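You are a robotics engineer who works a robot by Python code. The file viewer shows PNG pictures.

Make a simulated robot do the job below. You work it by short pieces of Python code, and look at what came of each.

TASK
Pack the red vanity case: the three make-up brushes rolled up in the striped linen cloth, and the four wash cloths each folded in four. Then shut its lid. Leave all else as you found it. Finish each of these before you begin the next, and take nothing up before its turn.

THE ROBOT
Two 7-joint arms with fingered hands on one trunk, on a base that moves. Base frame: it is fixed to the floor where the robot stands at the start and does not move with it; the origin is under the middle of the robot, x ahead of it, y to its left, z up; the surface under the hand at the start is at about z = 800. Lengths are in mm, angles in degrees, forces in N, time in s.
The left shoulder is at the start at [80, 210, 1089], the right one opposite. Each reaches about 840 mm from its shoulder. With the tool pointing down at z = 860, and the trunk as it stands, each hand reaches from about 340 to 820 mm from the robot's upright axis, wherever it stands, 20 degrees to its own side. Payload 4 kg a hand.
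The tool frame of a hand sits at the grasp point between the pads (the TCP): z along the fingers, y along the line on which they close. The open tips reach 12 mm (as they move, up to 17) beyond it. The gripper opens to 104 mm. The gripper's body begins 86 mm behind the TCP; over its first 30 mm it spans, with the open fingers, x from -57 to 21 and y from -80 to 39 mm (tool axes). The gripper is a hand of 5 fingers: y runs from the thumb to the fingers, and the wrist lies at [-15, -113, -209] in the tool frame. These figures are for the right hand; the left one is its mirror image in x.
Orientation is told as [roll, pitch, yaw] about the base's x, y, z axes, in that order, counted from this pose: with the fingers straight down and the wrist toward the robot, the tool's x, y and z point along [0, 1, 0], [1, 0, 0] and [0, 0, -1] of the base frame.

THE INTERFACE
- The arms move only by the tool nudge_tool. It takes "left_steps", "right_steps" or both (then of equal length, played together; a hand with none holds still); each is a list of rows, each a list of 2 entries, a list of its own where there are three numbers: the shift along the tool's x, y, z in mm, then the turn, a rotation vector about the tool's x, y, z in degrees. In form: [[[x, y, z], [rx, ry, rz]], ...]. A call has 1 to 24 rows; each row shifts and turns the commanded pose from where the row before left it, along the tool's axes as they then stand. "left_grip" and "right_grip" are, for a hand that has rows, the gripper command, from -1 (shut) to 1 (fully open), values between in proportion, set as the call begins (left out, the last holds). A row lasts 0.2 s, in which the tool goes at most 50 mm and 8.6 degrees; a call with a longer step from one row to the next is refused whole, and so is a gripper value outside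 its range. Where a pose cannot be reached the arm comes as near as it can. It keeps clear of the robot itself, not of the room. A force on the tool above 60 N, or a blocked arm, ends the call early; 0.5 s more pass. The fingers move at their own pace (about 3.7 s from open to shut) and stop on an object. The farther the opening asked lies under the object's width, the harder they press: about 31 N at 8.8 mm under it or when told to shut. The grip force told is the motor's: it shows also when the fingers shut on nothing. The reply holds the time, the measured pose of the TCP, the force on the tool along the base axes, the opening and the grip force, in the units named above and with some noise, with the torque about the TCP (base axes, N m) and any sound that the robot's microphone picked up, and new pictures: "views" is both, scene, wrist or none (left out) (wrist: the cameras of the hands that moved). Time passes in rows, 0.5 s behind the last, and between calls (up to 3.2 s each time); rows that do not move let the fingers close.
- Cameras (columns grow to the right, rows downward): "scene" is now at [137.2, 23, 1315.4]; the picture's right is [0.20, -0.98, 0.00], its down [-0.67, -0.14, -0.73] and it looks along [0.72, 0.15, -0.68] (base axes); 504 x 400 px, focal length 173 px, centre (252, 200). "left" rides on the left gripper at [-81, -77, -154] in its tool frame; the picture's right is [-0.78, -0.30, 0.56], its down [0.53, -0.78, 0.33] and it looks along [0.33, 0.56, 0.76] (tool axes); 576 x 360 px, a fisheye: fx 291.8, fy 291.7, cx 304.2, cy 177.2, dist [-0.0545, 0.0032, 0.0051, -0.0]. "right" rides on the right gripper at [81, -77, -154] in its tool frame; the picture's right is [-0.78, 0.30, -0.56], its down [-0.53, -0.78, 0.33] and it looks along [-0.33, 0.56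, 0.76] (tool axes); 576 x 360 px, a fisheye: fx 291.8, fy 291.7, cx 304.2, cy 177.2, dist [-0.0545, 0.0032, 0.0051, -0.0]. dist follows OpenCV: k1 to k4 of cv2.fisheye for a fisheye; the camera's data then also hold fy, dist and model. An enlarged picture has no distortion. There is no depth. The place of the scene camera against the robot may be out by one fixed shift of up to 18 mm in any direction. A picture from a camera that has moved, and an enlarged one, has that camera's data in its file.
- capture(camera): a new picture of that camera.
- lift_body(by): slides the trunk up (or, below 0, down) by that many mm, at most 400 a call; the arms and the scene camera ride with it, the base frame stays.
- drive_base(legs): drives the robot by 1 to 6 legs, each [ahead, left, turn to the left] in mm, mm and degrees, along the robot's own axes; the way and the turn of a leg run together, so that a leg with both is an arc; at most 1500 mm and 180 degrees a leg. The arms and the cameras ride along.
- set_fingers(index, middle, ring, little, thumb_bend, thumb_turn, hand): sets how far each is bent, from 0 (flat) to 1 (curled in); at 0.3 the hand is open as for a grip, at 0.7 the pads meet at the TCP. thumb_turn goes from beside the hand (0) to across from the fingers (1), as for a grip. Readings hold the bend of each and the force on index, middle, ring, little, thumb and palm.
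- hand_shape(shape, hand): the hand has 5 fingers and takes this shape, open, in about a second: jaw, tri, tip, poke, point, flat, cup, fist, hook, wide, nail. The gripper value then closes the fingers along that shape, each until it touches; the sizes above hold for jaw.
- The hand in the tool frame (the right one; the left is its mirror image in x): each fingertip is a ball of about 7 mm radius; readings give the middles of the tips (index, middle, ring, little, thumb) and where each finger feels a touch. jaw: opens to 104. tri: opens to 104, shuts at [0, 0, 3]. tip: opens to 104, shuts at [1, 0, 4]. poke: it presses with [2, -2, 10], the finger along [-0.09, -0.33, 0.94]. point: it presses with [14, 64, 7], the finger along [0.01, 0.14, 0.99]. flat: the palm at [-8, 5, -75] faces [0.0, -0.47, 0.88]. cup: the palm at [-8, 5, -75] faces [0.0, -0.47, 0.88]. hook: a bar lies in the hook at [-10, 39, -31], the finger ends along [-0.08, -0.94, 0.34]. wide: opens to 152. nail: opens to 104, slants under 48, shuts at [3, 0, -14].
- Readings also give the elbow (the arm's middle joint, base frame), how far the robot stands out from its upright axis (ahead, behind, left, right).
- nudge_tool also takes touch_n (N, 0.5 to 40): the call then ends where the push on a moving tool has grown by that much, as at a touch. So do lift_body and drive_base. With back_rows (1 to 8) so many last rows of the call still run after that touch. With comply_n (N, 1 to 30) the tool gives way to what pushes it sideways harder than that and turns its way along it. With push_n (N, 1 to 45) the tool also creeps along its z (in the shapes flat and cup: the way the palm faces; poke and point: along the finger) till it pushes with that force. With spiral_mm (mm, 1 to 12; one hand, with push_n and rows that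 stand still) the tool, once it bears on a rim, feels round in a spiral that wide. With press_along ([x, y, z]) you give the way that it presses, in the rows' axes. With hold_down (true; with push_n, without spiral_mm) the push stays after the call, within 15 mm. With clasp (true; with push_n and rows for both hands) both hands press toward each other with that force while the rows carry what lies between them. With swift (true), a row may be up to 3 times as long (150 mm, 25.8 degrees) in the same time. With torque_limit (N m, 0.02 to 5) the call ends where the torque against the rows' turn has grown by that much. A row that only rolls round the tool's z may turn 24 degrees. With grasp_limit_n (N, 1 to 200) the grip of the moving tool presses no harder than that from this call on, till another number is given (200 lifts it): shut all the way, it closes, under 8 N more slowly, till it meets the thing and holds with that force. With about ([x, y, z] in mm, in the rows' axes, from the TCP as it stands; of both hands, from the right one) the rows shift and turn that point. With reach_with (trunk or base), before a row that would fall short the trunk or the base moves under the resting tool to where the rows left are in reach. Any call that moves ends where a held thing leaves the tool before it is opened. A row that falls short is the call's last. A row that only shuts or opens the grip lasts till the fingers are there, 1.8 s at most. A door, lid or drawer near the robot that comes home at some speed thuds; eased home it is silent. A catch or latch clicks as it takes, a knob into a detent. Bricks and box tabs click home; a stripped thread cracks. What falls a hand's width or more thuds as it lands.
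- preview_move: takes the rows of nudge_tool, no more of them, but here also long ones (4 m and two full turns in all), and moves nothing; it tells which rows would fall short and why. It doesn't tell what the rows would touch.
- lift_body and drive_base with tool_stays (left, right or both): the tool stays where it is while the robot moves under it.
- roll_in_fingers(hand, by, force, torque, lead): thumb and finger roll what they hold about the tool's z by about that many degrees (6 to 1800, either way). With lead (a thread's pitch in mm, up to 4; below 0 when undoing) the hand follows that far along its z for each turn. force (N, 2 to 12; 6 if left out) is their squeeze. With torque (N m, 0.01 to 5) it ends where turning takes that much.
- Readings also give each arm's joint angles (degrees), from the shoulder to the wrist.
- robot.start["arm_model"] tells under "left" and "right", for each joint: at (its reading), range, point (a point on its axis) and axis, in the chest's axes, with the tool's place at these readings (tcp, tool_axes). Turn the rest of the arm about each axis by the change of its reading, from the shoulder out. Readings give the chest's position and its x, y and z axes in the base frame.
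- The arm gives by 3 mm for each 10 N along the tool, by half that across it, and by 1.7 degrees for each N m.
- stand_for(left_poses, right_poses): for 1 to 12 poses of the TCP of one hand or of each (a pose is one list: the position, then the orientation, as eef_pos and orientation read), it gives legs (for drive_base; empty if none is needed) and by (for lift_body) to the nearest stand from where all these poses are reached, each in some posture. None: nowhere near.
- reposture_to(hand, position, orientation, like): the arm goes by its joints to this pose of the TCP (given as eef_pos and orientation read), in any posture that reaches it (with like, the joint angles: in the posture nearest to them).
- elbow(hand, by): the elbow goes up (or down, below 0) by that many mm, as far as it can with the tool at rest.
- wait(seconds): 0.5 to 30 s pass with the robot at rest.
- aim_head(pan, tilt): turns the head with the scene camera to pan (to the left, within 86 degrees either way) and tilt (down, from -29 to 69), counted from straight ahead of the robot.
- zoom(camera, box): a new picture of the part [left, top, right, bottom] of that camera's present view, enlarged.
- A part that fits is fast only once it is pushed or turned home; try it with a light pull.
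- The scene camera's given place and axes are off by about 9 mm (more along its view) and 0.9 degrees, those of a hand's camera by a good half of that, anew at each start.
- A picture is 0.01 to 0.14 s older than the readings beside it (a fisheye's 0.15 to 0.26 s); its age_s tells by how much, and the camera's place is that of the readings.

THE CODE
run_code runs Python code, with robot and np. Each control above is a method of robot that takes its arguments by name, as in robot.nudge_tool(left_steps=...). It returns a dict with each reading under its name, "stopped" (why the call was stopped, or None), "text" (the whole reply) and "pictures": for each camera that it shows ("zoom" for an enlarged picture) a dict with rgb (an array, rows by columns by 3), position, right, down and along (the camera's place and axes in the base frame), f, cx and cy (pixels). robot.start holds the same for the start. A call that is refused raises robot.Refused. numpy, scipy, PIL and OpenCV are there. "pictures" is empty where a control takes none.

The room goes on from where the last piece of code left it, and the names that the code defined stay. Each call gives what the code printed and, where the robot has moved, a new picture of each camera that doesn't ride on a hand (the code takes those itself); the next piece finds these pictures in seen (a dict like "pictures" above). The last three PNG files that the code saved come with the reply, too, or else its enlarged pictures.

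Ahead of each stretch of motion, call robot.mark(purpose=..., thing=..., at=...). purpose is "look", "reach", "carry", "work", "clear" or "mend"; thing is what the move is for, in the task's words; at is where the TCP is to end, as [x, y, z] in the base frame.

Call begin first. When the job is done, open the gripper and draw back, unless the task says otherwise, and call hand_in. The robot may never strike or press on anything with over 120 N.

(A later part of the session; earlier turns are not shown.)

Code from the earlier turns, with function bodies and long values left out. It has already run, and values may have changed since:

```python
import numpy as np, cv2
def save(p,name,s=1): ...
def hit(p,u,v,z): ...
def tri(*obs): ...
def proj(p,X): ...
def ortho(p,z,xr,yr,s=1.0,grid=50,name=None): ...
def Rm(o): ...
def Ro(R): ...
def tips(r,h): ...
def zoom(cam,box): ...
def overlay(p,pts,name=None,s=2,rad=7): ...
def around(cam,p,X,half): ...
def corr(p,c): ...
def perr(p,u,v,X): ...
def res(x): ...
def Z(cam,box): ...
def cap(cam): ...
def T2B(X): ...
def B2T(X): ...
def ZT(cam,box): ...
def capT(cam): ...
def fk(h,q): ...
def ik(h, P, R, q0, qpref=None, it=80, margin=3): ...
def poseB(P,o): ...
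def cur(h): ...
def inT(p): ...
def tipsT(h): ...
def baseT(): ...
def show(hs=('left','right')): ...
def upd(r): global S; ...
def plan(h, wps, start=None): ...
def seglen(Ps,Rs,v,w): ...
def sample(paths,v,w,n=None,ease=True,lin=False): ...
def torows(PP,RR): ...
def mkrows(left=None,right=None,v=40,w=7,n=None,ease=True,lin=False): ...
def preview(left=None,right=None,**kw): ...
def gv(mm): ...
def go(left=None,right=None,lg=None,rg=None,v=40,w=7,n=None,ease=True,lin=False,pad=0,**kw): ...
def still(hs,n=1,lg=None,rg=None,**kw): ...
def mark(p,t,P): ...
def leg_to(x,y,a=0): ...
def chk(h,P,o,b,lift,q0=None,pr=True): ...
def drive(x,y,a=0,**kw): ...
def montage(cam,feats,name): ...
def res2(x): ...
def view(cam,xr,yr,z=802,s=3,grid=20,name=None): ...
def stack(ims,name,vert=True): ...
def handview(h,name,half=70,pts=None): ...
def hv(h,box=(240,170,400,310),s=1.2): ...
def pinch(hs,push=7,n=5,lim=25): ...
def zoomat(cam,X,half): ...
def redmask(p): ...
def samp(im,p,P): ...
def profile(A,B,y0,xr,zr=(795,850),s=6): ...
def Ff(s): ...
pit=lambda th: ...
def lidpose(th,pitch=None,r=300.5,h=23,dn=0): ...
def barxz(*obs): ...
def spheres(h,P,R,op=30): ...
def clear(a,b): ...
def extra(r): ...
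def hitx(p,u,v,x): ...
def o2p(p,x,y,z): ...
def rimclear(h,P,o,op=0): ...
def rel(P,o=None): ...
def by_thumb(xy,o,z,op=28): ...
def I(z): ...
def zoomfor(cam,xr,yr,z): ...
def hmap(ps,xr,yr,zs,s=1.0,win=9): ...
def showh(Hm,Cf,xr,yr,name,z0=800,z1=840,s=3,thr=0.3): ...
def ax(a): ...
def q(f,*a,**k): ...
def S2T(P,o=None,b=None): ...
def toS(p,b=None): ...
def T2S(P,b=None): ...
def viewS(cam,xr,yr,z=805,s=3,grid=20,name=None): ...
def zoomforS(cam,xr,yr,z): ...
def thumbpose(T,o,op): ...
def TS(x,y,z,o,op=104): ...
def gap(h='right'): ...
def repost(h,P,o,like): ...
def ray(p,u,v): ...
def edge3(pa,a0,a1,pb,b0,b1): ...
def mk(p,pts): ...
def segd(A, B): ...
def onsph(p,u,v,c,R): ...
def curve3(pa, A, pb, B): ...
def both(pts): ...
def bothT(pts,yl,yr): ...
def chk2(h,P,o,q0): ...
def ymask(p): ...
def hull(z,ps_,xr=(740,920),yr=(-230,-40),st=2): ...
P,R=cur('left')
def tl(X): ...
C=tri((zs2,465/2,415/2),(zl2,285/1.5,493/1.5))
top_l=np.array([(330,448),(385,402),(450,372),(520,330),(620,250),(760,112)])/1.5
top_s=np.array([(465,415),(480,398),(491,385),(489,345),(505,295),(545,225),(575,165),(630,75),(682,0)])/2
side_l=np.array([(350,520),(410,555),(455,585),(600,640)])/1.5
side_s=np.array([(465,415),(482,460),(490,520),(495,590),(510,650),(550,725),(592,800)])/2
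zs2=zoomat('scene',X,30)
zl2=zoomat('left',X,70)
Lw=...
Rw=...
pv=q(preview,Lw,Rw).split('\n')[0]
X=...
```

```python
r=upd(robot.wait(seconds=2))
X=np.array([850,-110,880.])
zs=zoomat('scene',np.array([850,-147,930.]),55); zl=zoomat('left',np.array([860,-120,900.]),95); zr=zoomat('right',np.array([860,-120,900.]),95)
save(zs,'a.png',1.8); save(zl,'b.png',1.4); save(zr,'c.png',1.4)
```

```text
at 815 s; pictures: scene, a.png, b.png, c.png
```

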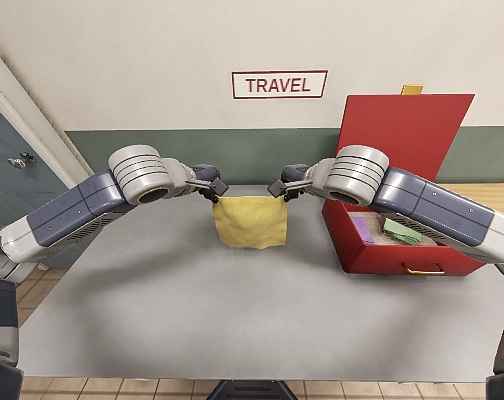

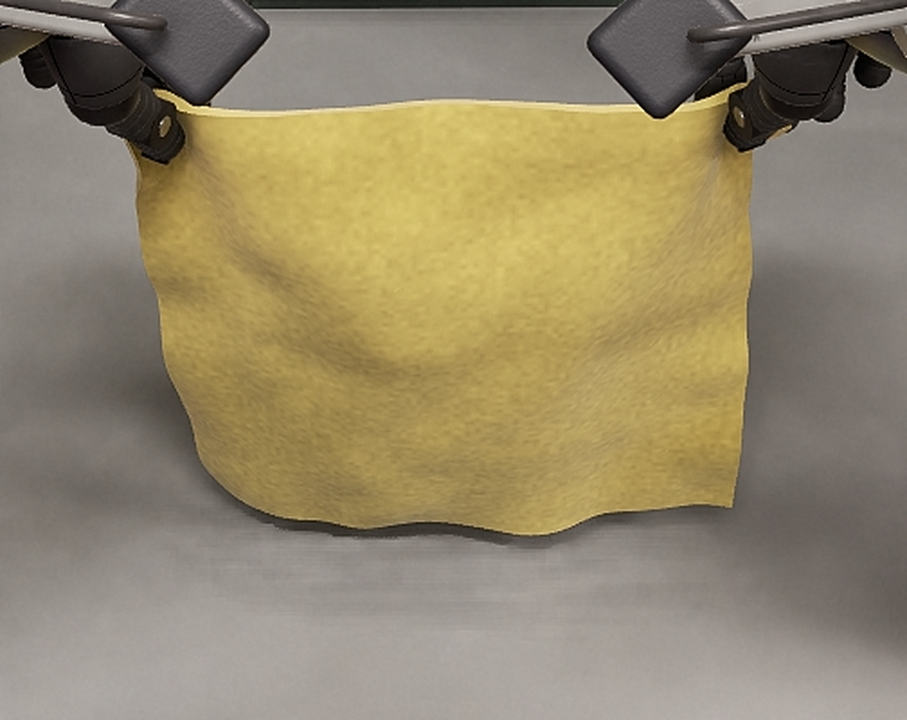

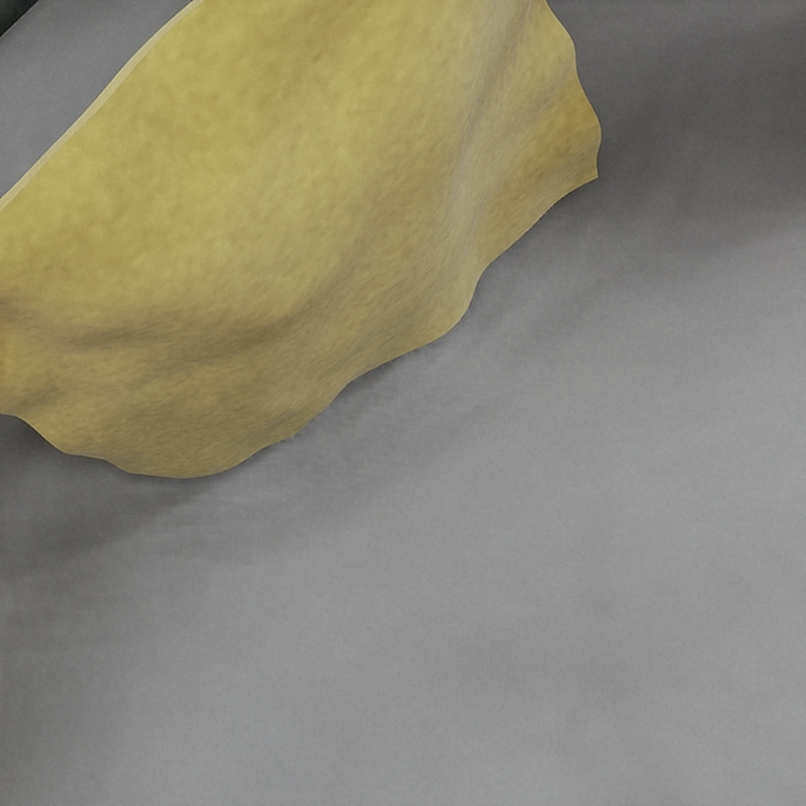

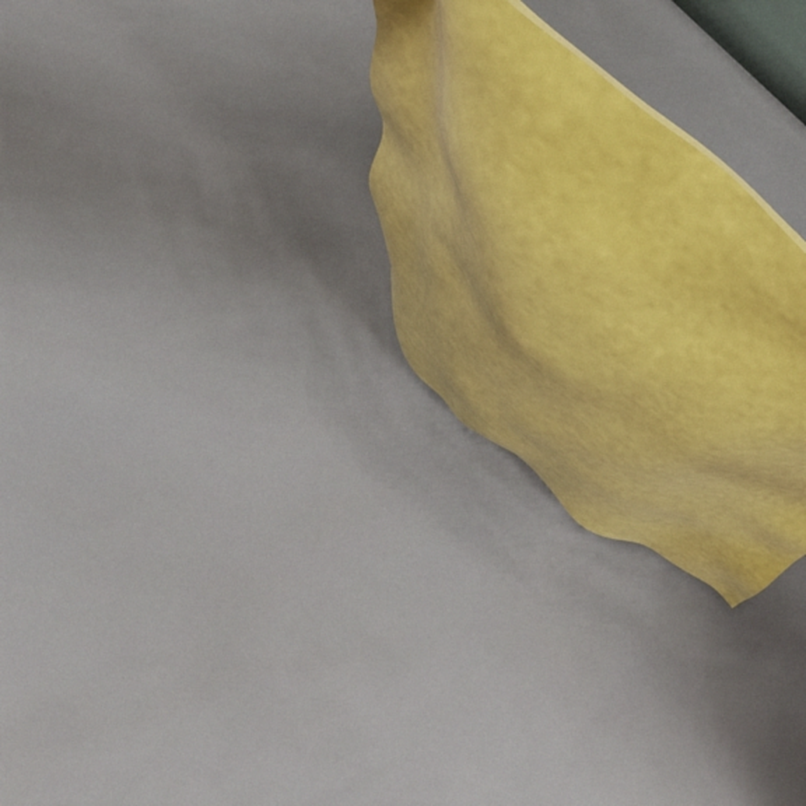

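```python
print(tri((zs,733/1.8,507/1.8),(zl,598/1.4,178/1.4),(zr,732/1.4,607/1.4)))
bs=np.array([(733,507),(690,505),(610,512),(570,527),(535,534),(480,528),(430,520),(365,527),(300,520),(260,512),(225,490),(200,455),(185,400),(163,350),(157,290),(140,230)])/1.8
bl=np.array([(598,178),(560,200),(490,262),(470,305),(440,338),(350,382),(300,427),(240,460),(190,478),(130,472),(65,453),(20,417)])/1.4
br=np.array([(732,607),(700,580),(640,543),(590,532),(560,500),(520,458),(470,428),(420,378),(397,335),(390,260),(370,180),(383,130),(371,70)])/1.4
for e in curve3(zs,bs,zl,bl): print('L',e)
for e in curve3(zs,bs,zr,br): print('R',e)
```

```text
(array([ 850.4, -266.4,  828. ]), [1.1, 0.8, 0.7])
L (array([ 851.3, -266.8,  827.1]), [0.9, 0.9])
L (array([ 852.6, -248.2,  828. ]), [0.0, 0.0])
L (array([ 852.5, -212.7,  822.7]), [0.1, 0.1])
L (array([ 845.1, -194.3,  822.2]), [0.1, 0.1])
L (array([ 842.7, -178.6,  820.4]), [0.1, 0.1])
L (array([ 845.6, -154. ,  820.7]), [0.2, 0.2])
L (array([ 849.8, -131.5,  820.7]), [0.1, 0.1])
L (array([ 849.7, -101.9,  815.5]), [0.1, 0.1])
L (array([854.4, -72.1, 814.3]), [0.1, 0.1])
L (array([861.2, -52.5, 810.4]), [0.0, 0.0])
L (array([869.6, -35.9, 815.7]), [0.1, 0.1])
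L (array([869.3, -28.1, 843.2]), [0.2, 0.2])
L (array([854.4, -31.7, 901.9]), [0.1, 0.1])
L (array([856.7, -26.8, 931.3]), [0.0, 0.0])
L (array([856. , -30.2, 967.9]), [0.1, 0.1])
L (array([ 809. ,  -49.4, 1047.7]), [4.4, 4.4])
R (array([ 847.8, -265.7,  833.4]), [0.4, 0.4])
R (array([ 848.1, -247.1,  834.7]), [0.0, 0.0])
R (array([ 847. , -212.1,  831.1]), [0.2, 0.2])
R (array([ 843.6, -194.2,  824.6]), [0.0, 0.0])
R (array([ 839.3, -178.7,  825.7]), [0.2, 0.2])
R (array([ 843.5, -154.2,  824.1]), [0.0, 0.0])
R (array([ 845.3, -131.9,  827.8]), [0.1, 0.1])
R (array([ 844.3, -102.7,  824. ]), [0.1, 0.1])
R (array([847.9, -73.3, 824.1]), [0.1, 0.1])
R (array([856.1, -53.8, 818.2]), [0.1, 0.1])
R (array([864. , -37.6, 823.6]), [0.2, 0.2])
R (array([868.8, -28.1, 843.7]), [0.1, 0.1])
R (array([860.3, -29.7, 894.7]), [0.2, 0.2])
R (array([857.5, -26.5, 930.2]), [0.2, 0.2])
R (array([855.4, -30.3, 968.7]), [0.1, 0.1])
R (array([851.9, -31.3, 998.6]), [5.0, 5.0])
at 815 s; pictures: none, as the robot has not moved
```

```python
yl,yr=-46,-248
Lw,Rw=bothT([(868,1092,-15)],yl,yr)
print(q(preview,Lw,Rw).split('\n')[0])
mark('work','yellow wash cloth (first fold)',[868,-248,1092])
r=go(left=Lw,right=Rw,v=8,w=4,pad=8)
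show(['left','right'])
zs=zoomat('scene',np.array([868,-147,960.]),55); zl=zoomat('left',np.array([875,-120,930.]),95); zr=zoomat('right',np.array([875,-120,930.]),95)
save(zs,'a.png',1.8); save(zl,'b.png',1.4); save(zr,'c.png',1.4)
```

```text
every row is in reach
left [ 867.3  -46.  1090.9] [ -0.1 -15.1 -14.1] open 0.0 gf 24.9 F [ 0.8 -1.2 -1.5] ff [0.0, 0.0, 0.0, 0.1, 0.1, 0.0] q [40, 88, -65, 107, 55, -81, 48] el [ 626.  271. 1140.]
right [ 868.4 -247.9 1092.1] [  0.2 -15.1  13.9] open 0.0 gf 25.3 F [ 0.9 -1.2 -0.8] ff [0.0, 0.0, 0.0, 0.0, 0.0, 0.1] q [42, 93, -68, 107, 59, -76, 50] el [ 617. -569. 1165.]
t 818.2 base [ 324.5 -145.6   -0.1] chest z 1159.3 stopped None
at 818 s; pictures: scene, a.png, b.png, c.png
```

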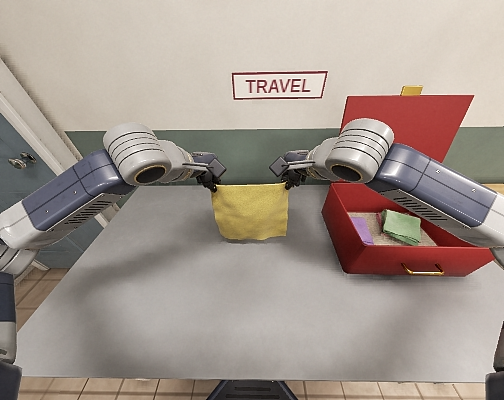

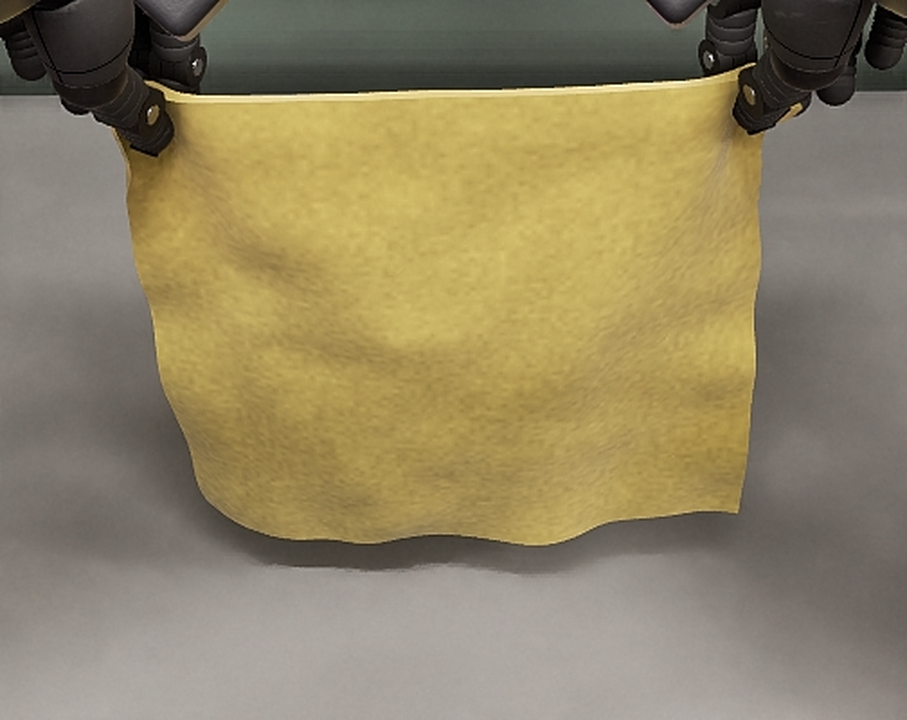

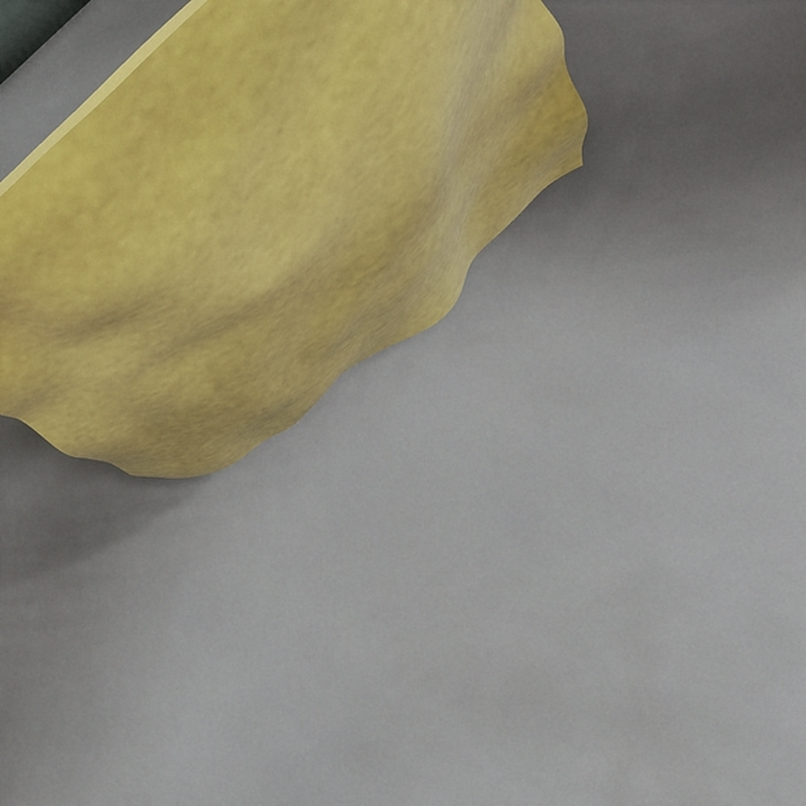

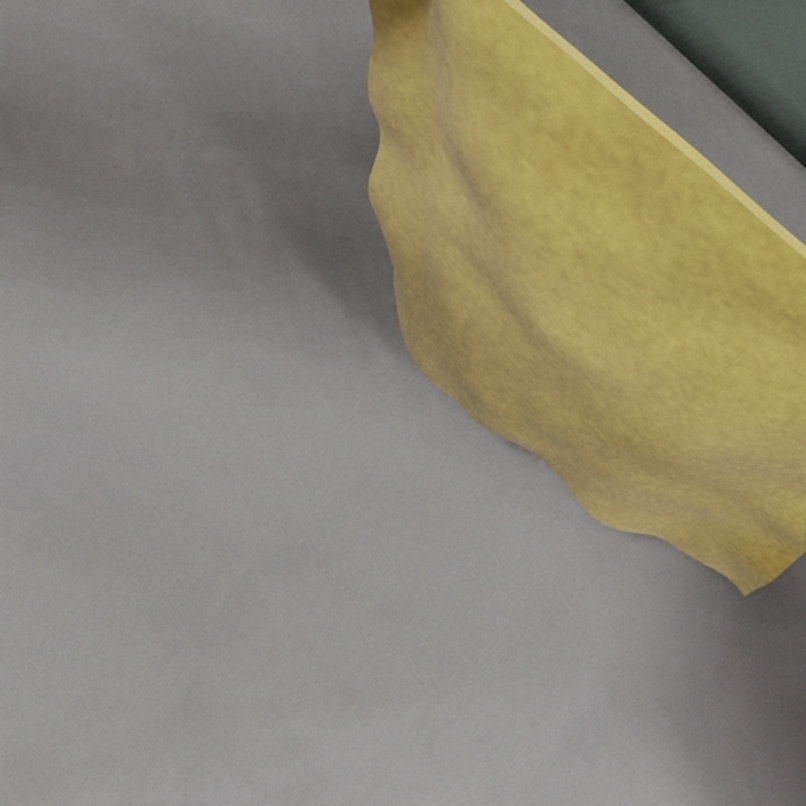

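```python
Lw,Rw=bothT([(877,1058,-15),(866,1039,-15),(843,1023,-15),(810,1000,-15),(768,957,-15),(742,920,-15)],yl,yr)
pv=q(preview,Lw,Rw).split('\n')[0]; print(pv)
if pv.startswith('every'):
    mark('work','yellow wash cloth (first fold)',[742,-248,920])
    r=go(left=Lw,right=Rw,v=16,w=4,pad=2)
    show(['left','right'])
    X=np.array([830,-147,805.])
    zs=zoomat('scene',X,60); zl=zoomat('left',X,120); zr=zoomat('right',X,120)
    save(zs,'a.png',1.8); save(zl,'b.png',1.4); save(zr,'c.png',1.4)
```

```text
every row is in reach
left [742.4 -45.5 920. ] [  0.3 -15.  -13.7] open 0.0 gf 25.3 F [ 0.7 -2.3 -0.1] ff [0.0, 0.0, 0.0, 0.0, 0.1, 0.0] q [55, 64, -101, 134, 16, -78, 66] el [ 548.  299. 1031.]
right [ 741.2 -248.4  919.9] [ -0.3 -15.   14.1] open 0.0 gf 25.1 F [ 1.2 -1.5  1.4] ff [0.1, 0.1, 0.1, 0.0, 0.1, 0.0] q [55, 70, -103, 134, 18, -75, 71] el [ 551. -598. 1060.]
t 822.0 base [ 324.5 -145.6   -0.1] chest z 1159.0 stopped None
at 822 s; pictures: scene, a.png, b.png, c.png
```

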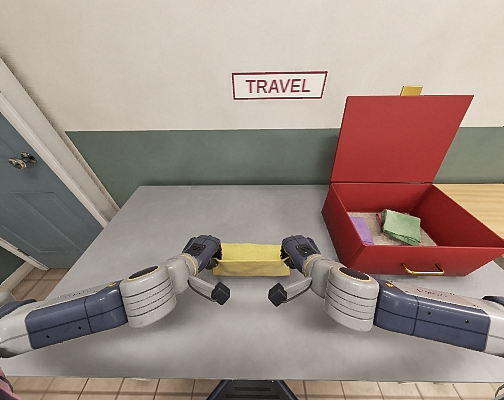

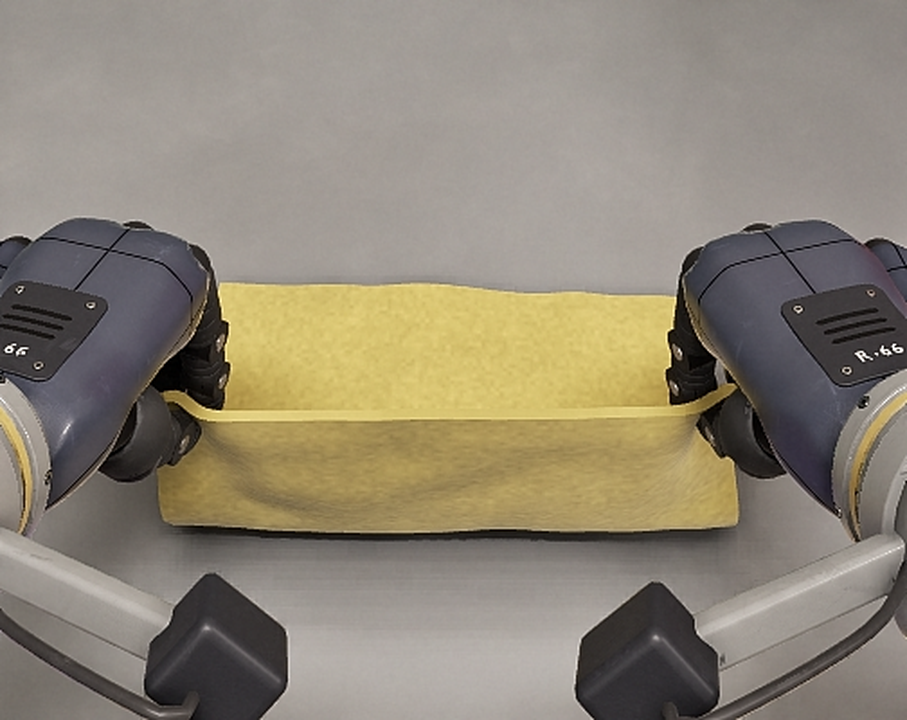

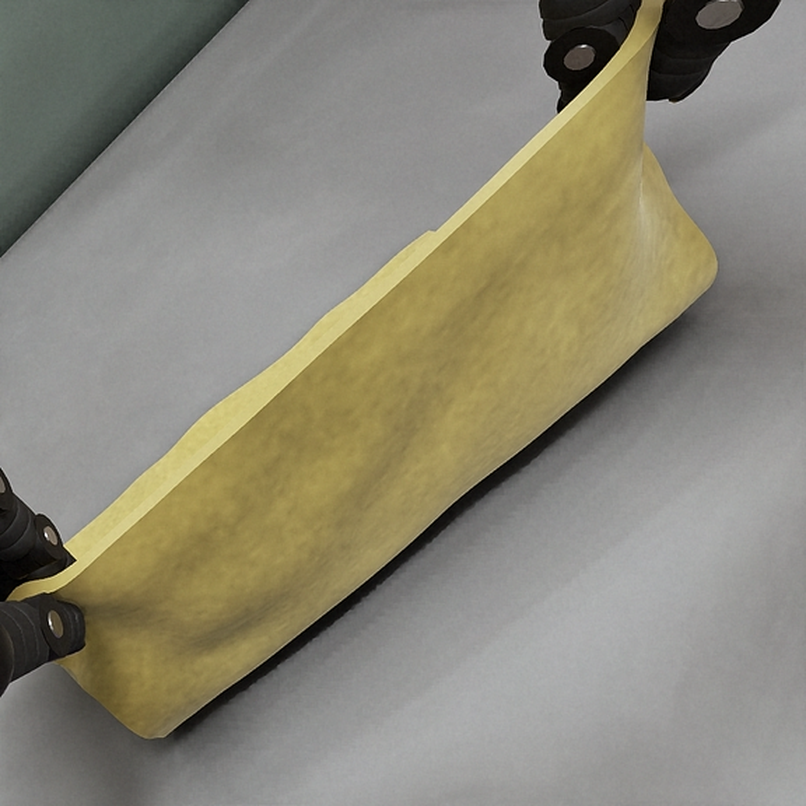

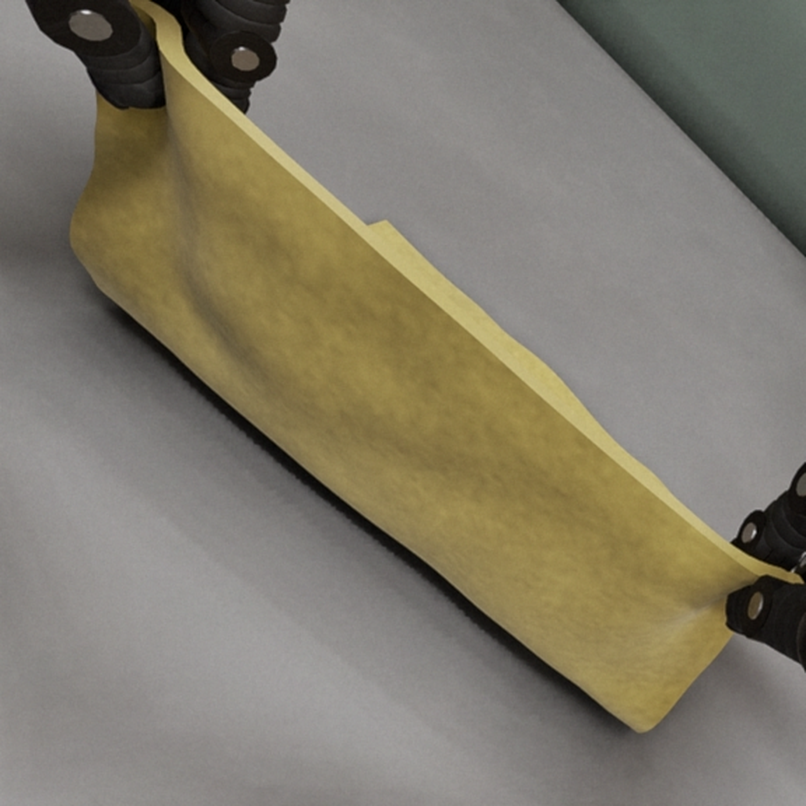

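```python
for z in (803,806):
    print(z,'LL',hit(zr,386/1.4,220/1.4,z).round(1),'LR',hit(zl,430/1.4,231/1.4,z).round(1))
    print([hit(zs,u/1.8,v/1.8,z).round().tolist() for u,v in [(222,282),(300,284),(420,283),(520,292),(600,292),(675,296)]])
print('fold',[hit(zs,u/1.8,v/1.8,815).round().tolist() for u,v in [(165,523),(450,532),(735,523)]])
# top edge
ts=np.array([(165,392),(200,408),(230,414),(450,413),(660,410),(700,403),(735,385)])/1.8
tlz=np.array([(10,595),(60,580),(200,450),(350,315),(500,178),(620,62),(650,10)])/1.4
for e in curve3(zs,ts,zl,tlz): print(e)
a=zoomat('left',cur('right')[0],30); b=zoomat('right',cur('left')[0],30)
stack([I(a),I(b)],'a.png',False)
stack([I(zoomat('left',cur('left')[0],40)),I(zoomat('right',cur('right')[0],40))],'b.png',False)
```

```text
803 LL [880.  -23.4 803. ] LR [ 868.8 -270.4  803. ]
[[880.0, -25.0, 803.0], [879.0, -66.0, 803.0], [879.0, -128.0, 803.0], [873.0, -180.0, 803.0], [873.0, -221.0, 803.0], [871.0, -259.0, 803.0]]
806 LL [876.7 -25.5 806. ] LR [ 865.7 -268.3  806. ]
[[878.0, -26.0, 806.0], [877.0, -66.0, 806.0], [877.0, -128.0, 806.0], [871.0, -180.0, 806.0], [871.0, -221.0, 806.0], [869.0, -259.0, 806.0]]
fold [[747.0, -20.0, 815.0], [743.0, -145.0, 815.0], [747.0, -269.0, 815.0]]
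(array([743.7, -40.2, 930. ]), [1.2, 1.2])
(array([736. , -53.5, 931.2]), [0.1, 0.1])
(array([733.2, -65.6, 932.1]), [0.2, 0.2])
(array([ 733.6, -147.1,  931.6]), [0.1, 0.1])
(array([ 735.7, -224.9,  930.4]), [0.1, 0.1])
(array([ 735.8, -239.2,  935.3]), [0.2, 0.2])
(array([ 753.5, -257.2,  917.2]), [0.0, 0.0])
at 822 s; pictures: a.png, b.png
```

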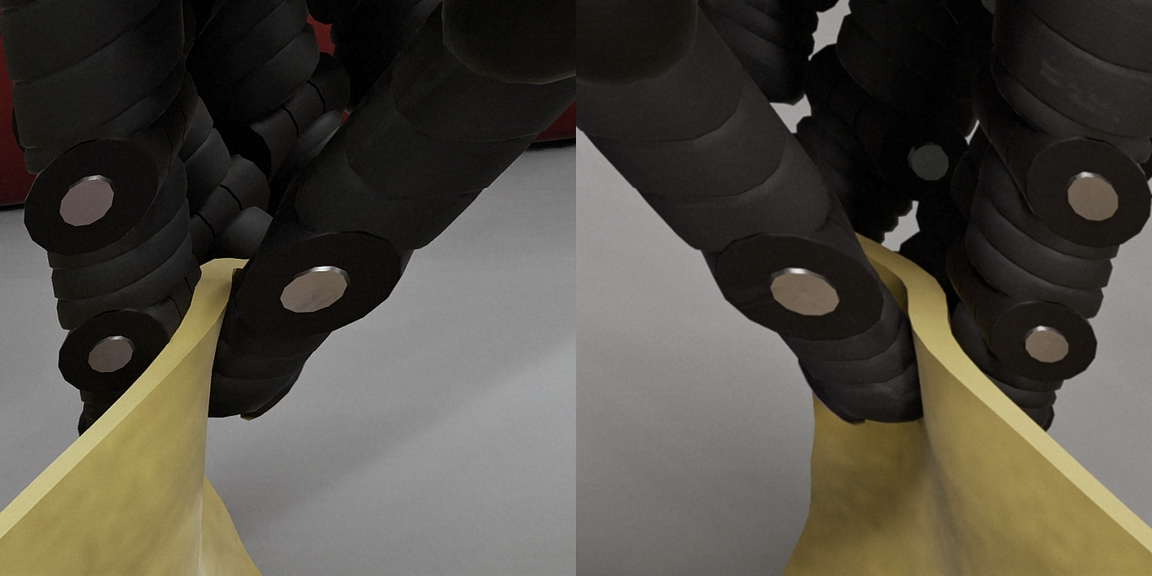

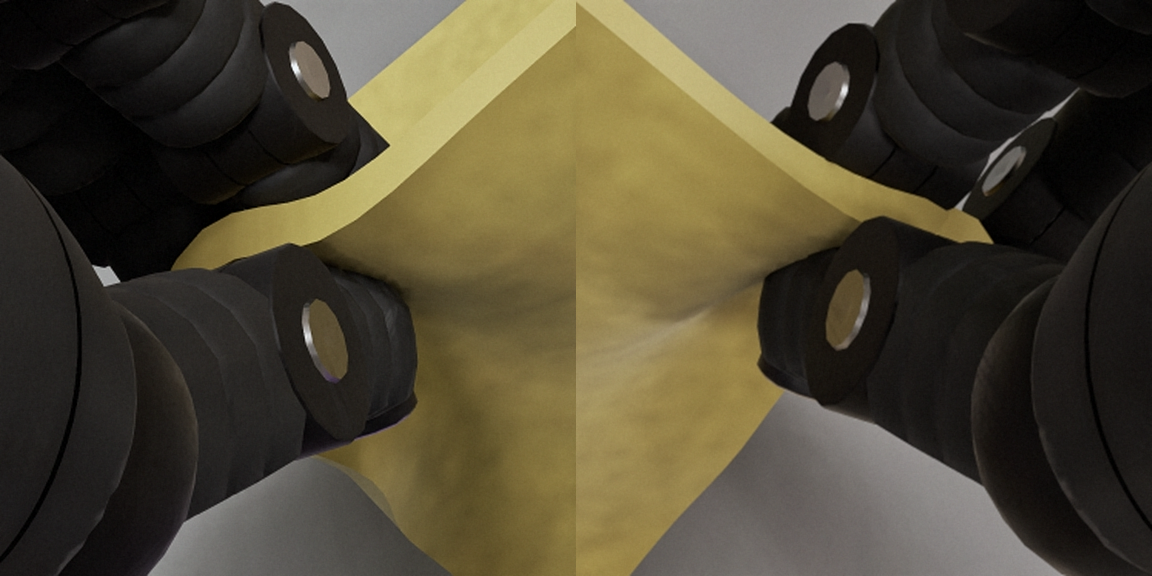

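```python
Lw,_=bothT([(784,903,-10),(825,866,-2),(846,825,4)],-45.5,yr)
_,Rw=bothT([(779,903,-10),(816,866,-2),(834,825,4)],yl,-248)
pv=q(preview,Lw,Rw).split('\n')[0]; print(pv)
if pv.startswith('every'):
    mark('work','yellow wash cloth (first fold)',[834,-248,825])
    r=go(left=Lw,right=Rw,v=15,w=4,pad=1)
    show(['left','right'])
    X=np.array([820,-147,810.])
    zs=zoomat('scene',X,55); zl=zoomat('left',X,130); zr=zoomat('right',X,130)
    save(zs,'a.png',1.8); save(zl,'b.png',1.4); save(zr,'c.png',1.4)
```

```text
every row is in reach
left [845.7 -46.2 825.1] [ -0.3   3.9 -14.2] open 0.0 gf 25.0 F [ 1.2 -0.5  0.6] ff [0.0, 0.0, 0.1, 0.0, 0.1, 0.0] q [40, 67, -94, 96, 42, -65, 49] el [ 607.  258. 1041.]
right [ 834.  -248.5  825.2] [ 0.1  3.9 14.2] open 0.0 gf 24.8 F [ 0.7 -2.3  1.8] ff [0.1, 0.0, 0.1, 0.1, 0.0, 0.0] q [41, 71, -99, 99, 43, -63, 54] el [ 607. -556. 1063.]
t 824.8 base [ 324.5 -145.6   -0.1] chest z 1158.3 stopped None
at 825 s; pictures: scene, a.png, b.png, c.png
```

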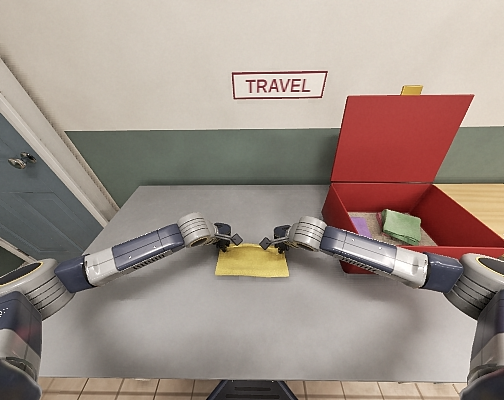

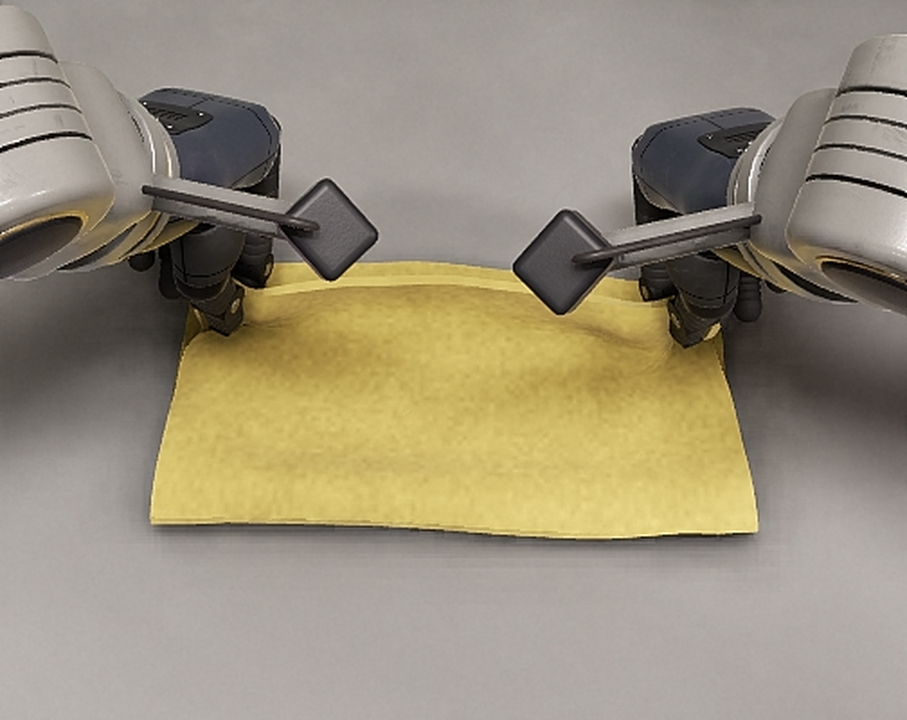

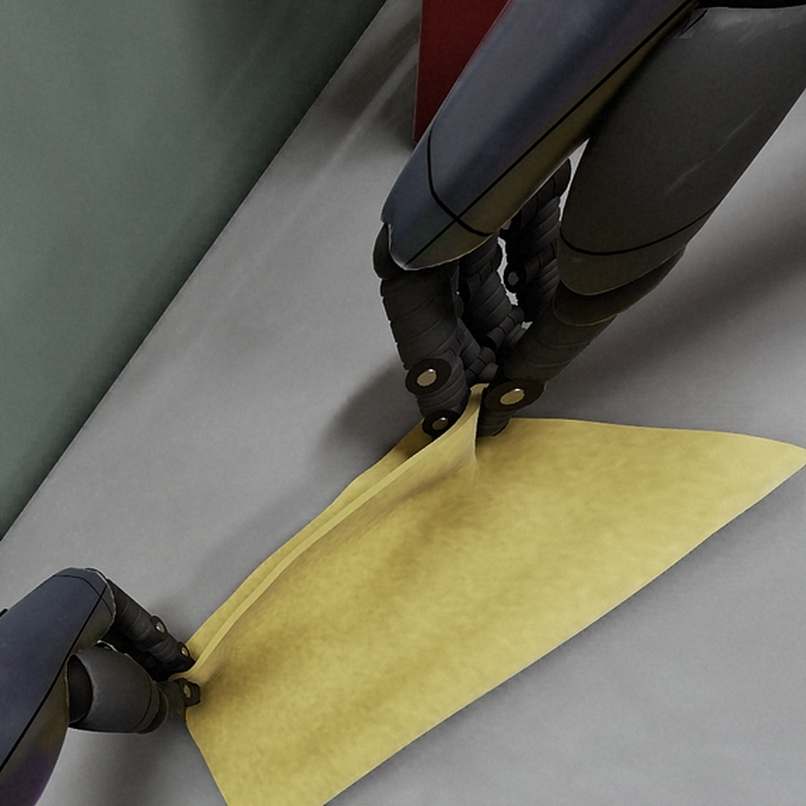

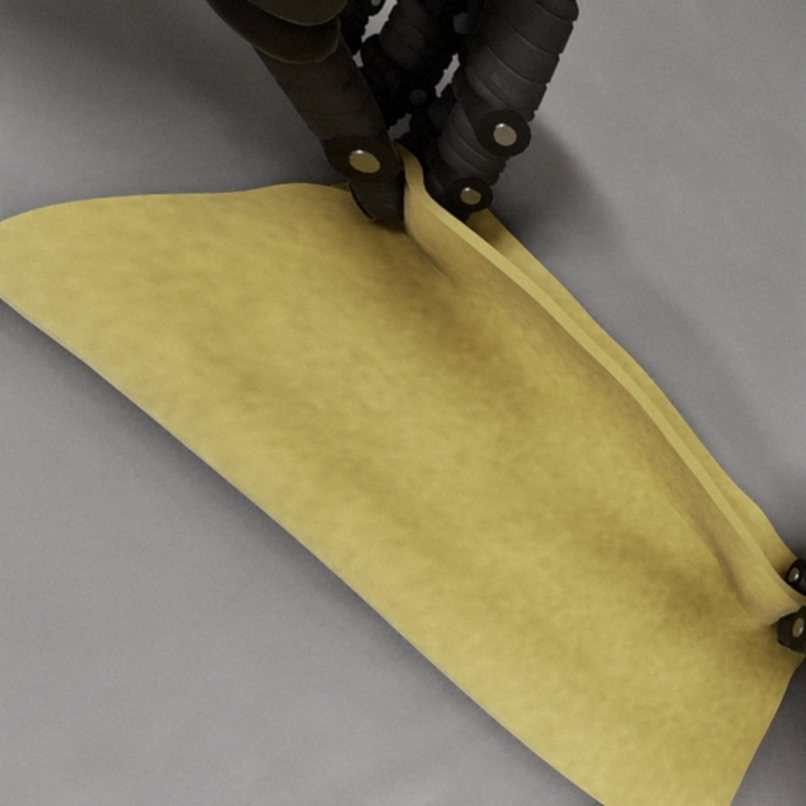

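```python
o90=[0,-1.5,90]
Lw=[(np.array([850,-44,860.]),[0,2,-14]),(np.array([830,10,935.]),[0,-6,-16]),(np.array([770,90,1000.]),[0,-15,-20])]
Rw=[(np.array([838,-250,860.]),[0,2,14]),(np.array([828,-245,915.]),[0,0,45]),(np.array([810,-205,935.]),o90)]
pv=q(preview,Lw,Rw).split('\n')[0]; print(pv)
if pv.startswith('every'):
    mark('clear','yellow wash cloth (let go of the first fold)',[838,-250,860])
    r=still(['left','right'],n=2,lg=24,rg=24)
    show(['left','right'])
    mark('reach','yellow wash cloth (middle, for the second fold)',[810,-205,935])
    r=go(left=Lw,right=Rw,v=22,w=7,pad=1)
    show(['left','right'])
    stack([view('scene',(720,910),(-300,10),806,3,20)],'a.png')
    save(zoomat('right',np.array([810,-147,805.]),150),'b.png',1.4)
```

```text
every row is in reach
left [845.8 -46.1 825.1] [ -0.2   3.9 -14.2] open 24.8 gf 0.0 F [ 1.  -0.4  0.2] ff [0.1, 0.0, 0.0, 0.1, 0.1, 0.0] q [40, 67, -94, 96, 42, -65, 49] el [ 607.  258. 1041.]
right [ 834.9 -248.6  824.6] [ 0.1  3.9 14.1] open 29.0 gf 0.1 F [ 0.9 -2.6 -0.1] ff [0.0, 0.0, 0.0, 0.0, 0.0, 0.0] q [41, 71, -99, 99, 43, -63, 54] el [ 607. -556. 1063.]
t 826.3 base [ 324.5 -145.6   -0.1] chest z 1158.3 stopped None
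left [ 770.6   90.5 1000.4] [  0.1 -14.8 -20.1] open 24.8 gf 0.0 F [ 1.7 -2.1 -2. ] ff [0.1, 0.0, 0.0, 0.0, 0.1, 0.1] q [85, 76, -78, 126, 68, -59, 22] el [ 413.  357. 1081.]
right [ 809.8 -204.4  935.4] [ 0.4 -1.4 89.7] open 23.2 gf 0.1 F [ 0.  -2.2  1.4] ff [0.0, 0.1, 0.0, 0.0, 0.1, 0.0] q [37, 79, -80, 84, 105, -71, -47] el [ 629. -546. 1095.]
t 830.1 base [ 324.5 -145.6   -0.1] chest z 1158.0 stopped None
at 830 s; pictures: scene, a.png, b.png
```

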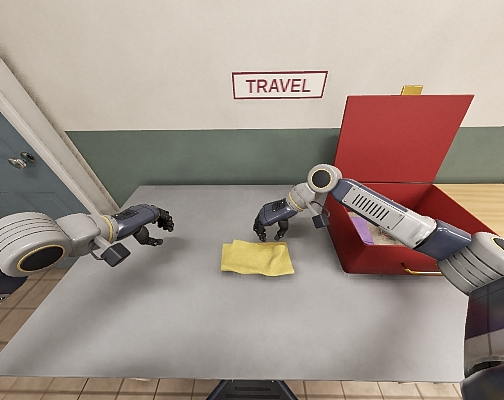

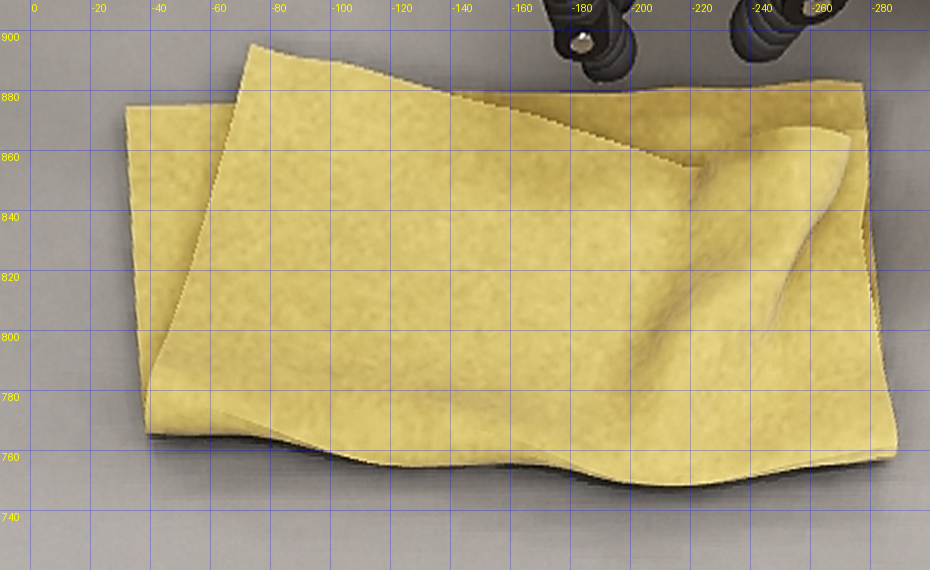

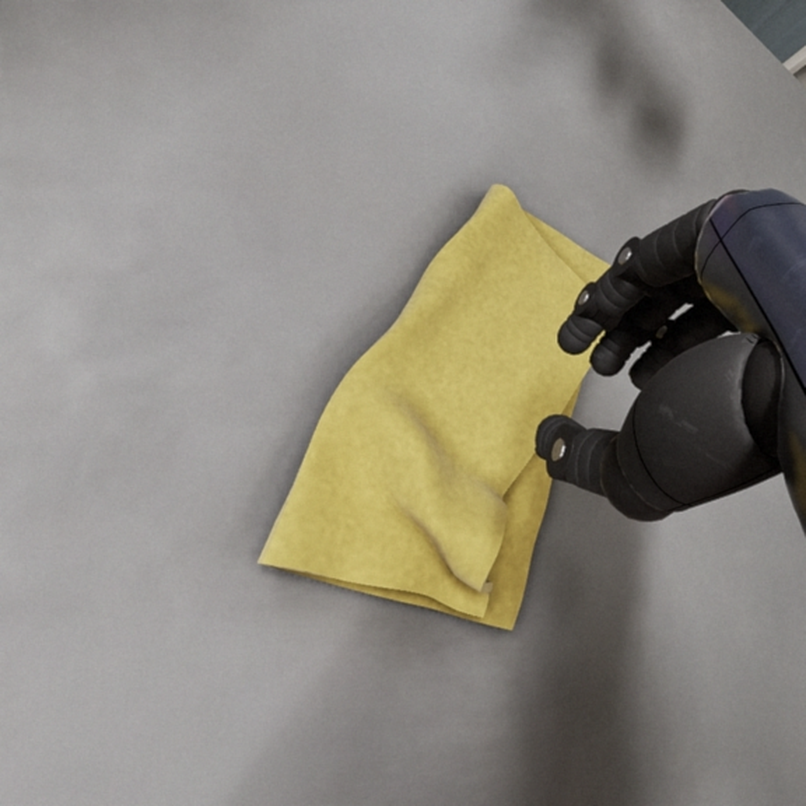

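```python
X=np.array([860,-90,806.])
zs=zoomat('scene',X,22); zl=zoomat('left',X,45); zr=zoomat('right',np.array([840,-240,810.]),60)
save(zs,'a.png',1.8); save(zl,'b.png',1.5); save(zr,'c.png',1.4)
```

```text
at 830 s; pictures: a.png, b.png, c.png
```

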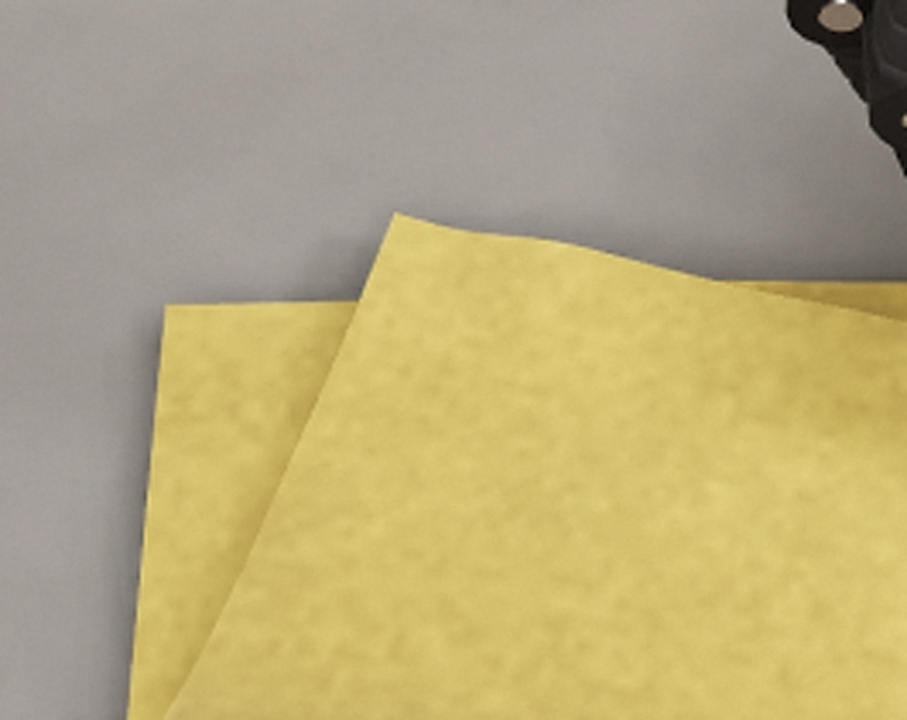

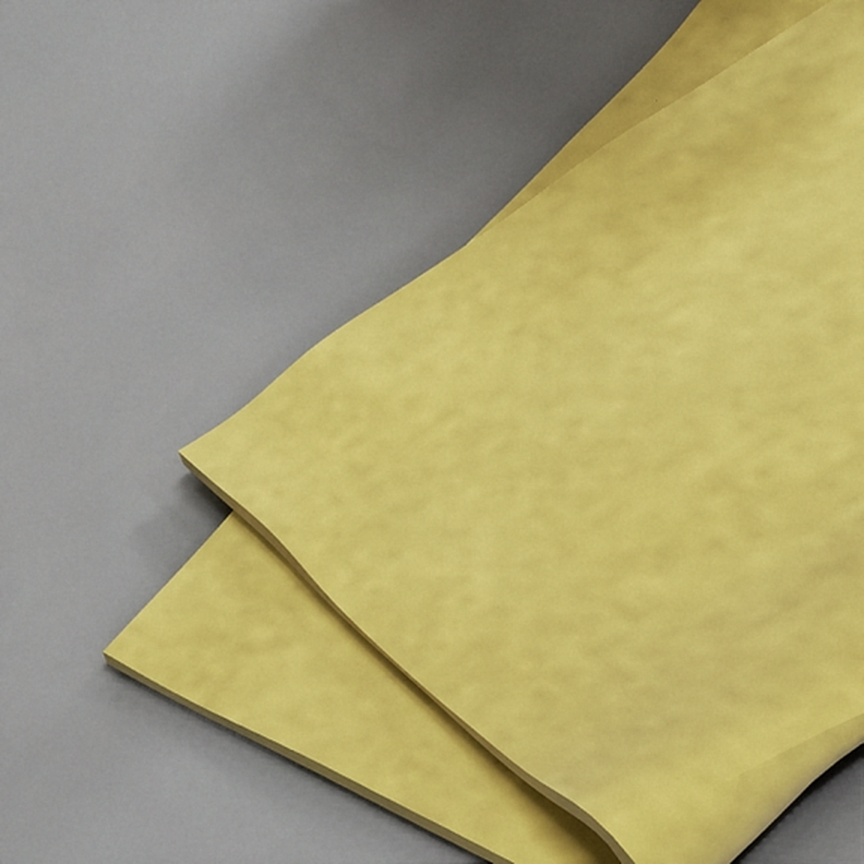

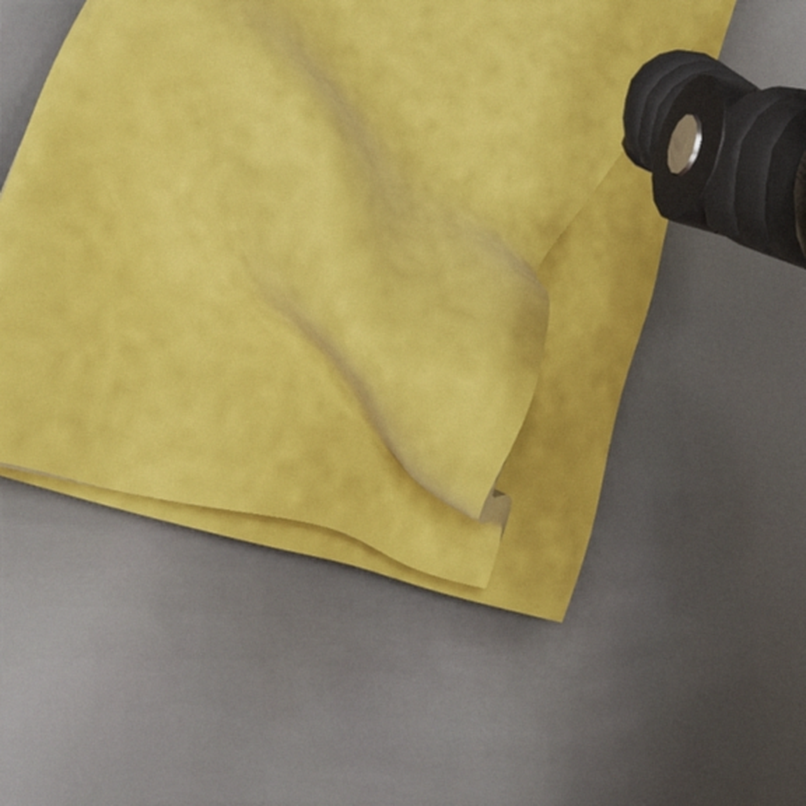

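```python
UL=tri((zs,395/1.8,212/1.8),(zl,178/1.5,450/1.5)); LL=tri((zs,165/1.8,305/1.8),(zl,104/1.5,653/1.5)); print('UL',UL,'LL',LL)
for e in curve3(zs,np.array([(470,230),(560,241),(640,262),(720,280)])/1.8,zl,np.array([(178,450),(240,410),(310,350),(370,308),(465,245),(560,175)])/1.5): print('far',e)
for e in curve3(zs,np.array([(360,295),(320,390),(270,510),(200,660)])/1.8,zl,np.array([(178,450),(240,505),(275,537),(340,610),(430,695),(520,768),(590,815)])/1.5): print('side',e)
print('lower edge',[hit(zs,u/1.8,v/1.8,805).round(1).tolist() for u,v in [(165,305),(355,301),(720,281),(900,281)]])
z2=zoomat('scene',np.array([840,-245,810.]),22); save(z2,'a.png',1.8)
```

```text
UL (array([892.1, -74.5, 810.4]), [0.1, 0.1]) LL (array([875.2, -31.7, 804.4]), [0.1, 0.1])
far (array([890.6, -88.8, 806.7]), [0.0, 0.0])
far (array([ 887.3, -106.3,  807.7]), [0.0, 0.0])
far (array([ 881.7, -121.9,  808.9]), [0.1, 0.1])
far (array([ 879.2, -137.1,  806.6]), [0.0, 0.0])
side (array([872.9, -69.6, 811.3]), [0.1, 0.1])
side (array([853. , -63.9, 810. ]), [0.1, 0.1])
side (array([829.7, -57.1, 807.7]), [0.1, 0.1])
side (array([798.4, -48.9, 812.1]), [0.1, 0.1])
lower edge [[875.0, -31.8, 805.0], [875.8, -67.8, 805.0], [880.1, -137.0, 805.0], [880.0, -171.3, 805.0]]
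at 830 s; pictures: a.png
```

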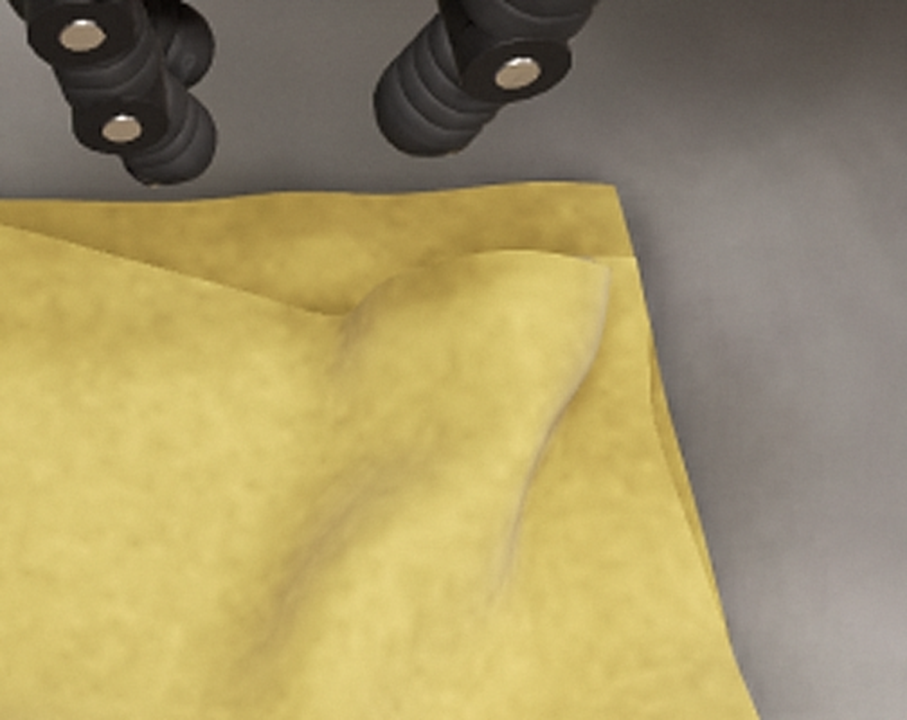

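```python
P,R=cur('left'); print((tipsT('left')-P)@R)
oL=[0,12,-14]; mid=np.array([11,30,6.])
PL=np.array([885,-82,815.])-Rm(oL)@mid; print('PL',PL)
PR=np.array([806,-289,824.])
Lw=[(np.array([835,-20,900.]),[0,4,-15]),(PL+[-2,3,28],oL),(PL+[0,0,2],oL)]
Rw=[(np.array([808,-262,895.]),o90),(PR+[0,1,26],o90),(PR,o90)]
pv=q(preview,Lw,Rw).split('\n')[0]; print(pv)
for P_ in (PR,PR+[0,0,60]): print(rimclear('right',P_+[6,5,0],o90,23))
```

```text
[[ -5.8  18.9   3.7]
 [ 11.3  19.2   4.2]
 [ 28.3  19.8  -0.3]
 [ 43.6  21.2 -12.3]
 [ -0.4 -19.9   3. ]]
PL [855.1 -85.9 827.1]
every row is in reach
{'front': 41, 'back': 183, 'left': 23, 'right': 388}
{'front': 87, 'back': 206, 'left': 75, 'right': 400}
at 830 s; pictures: scene
```

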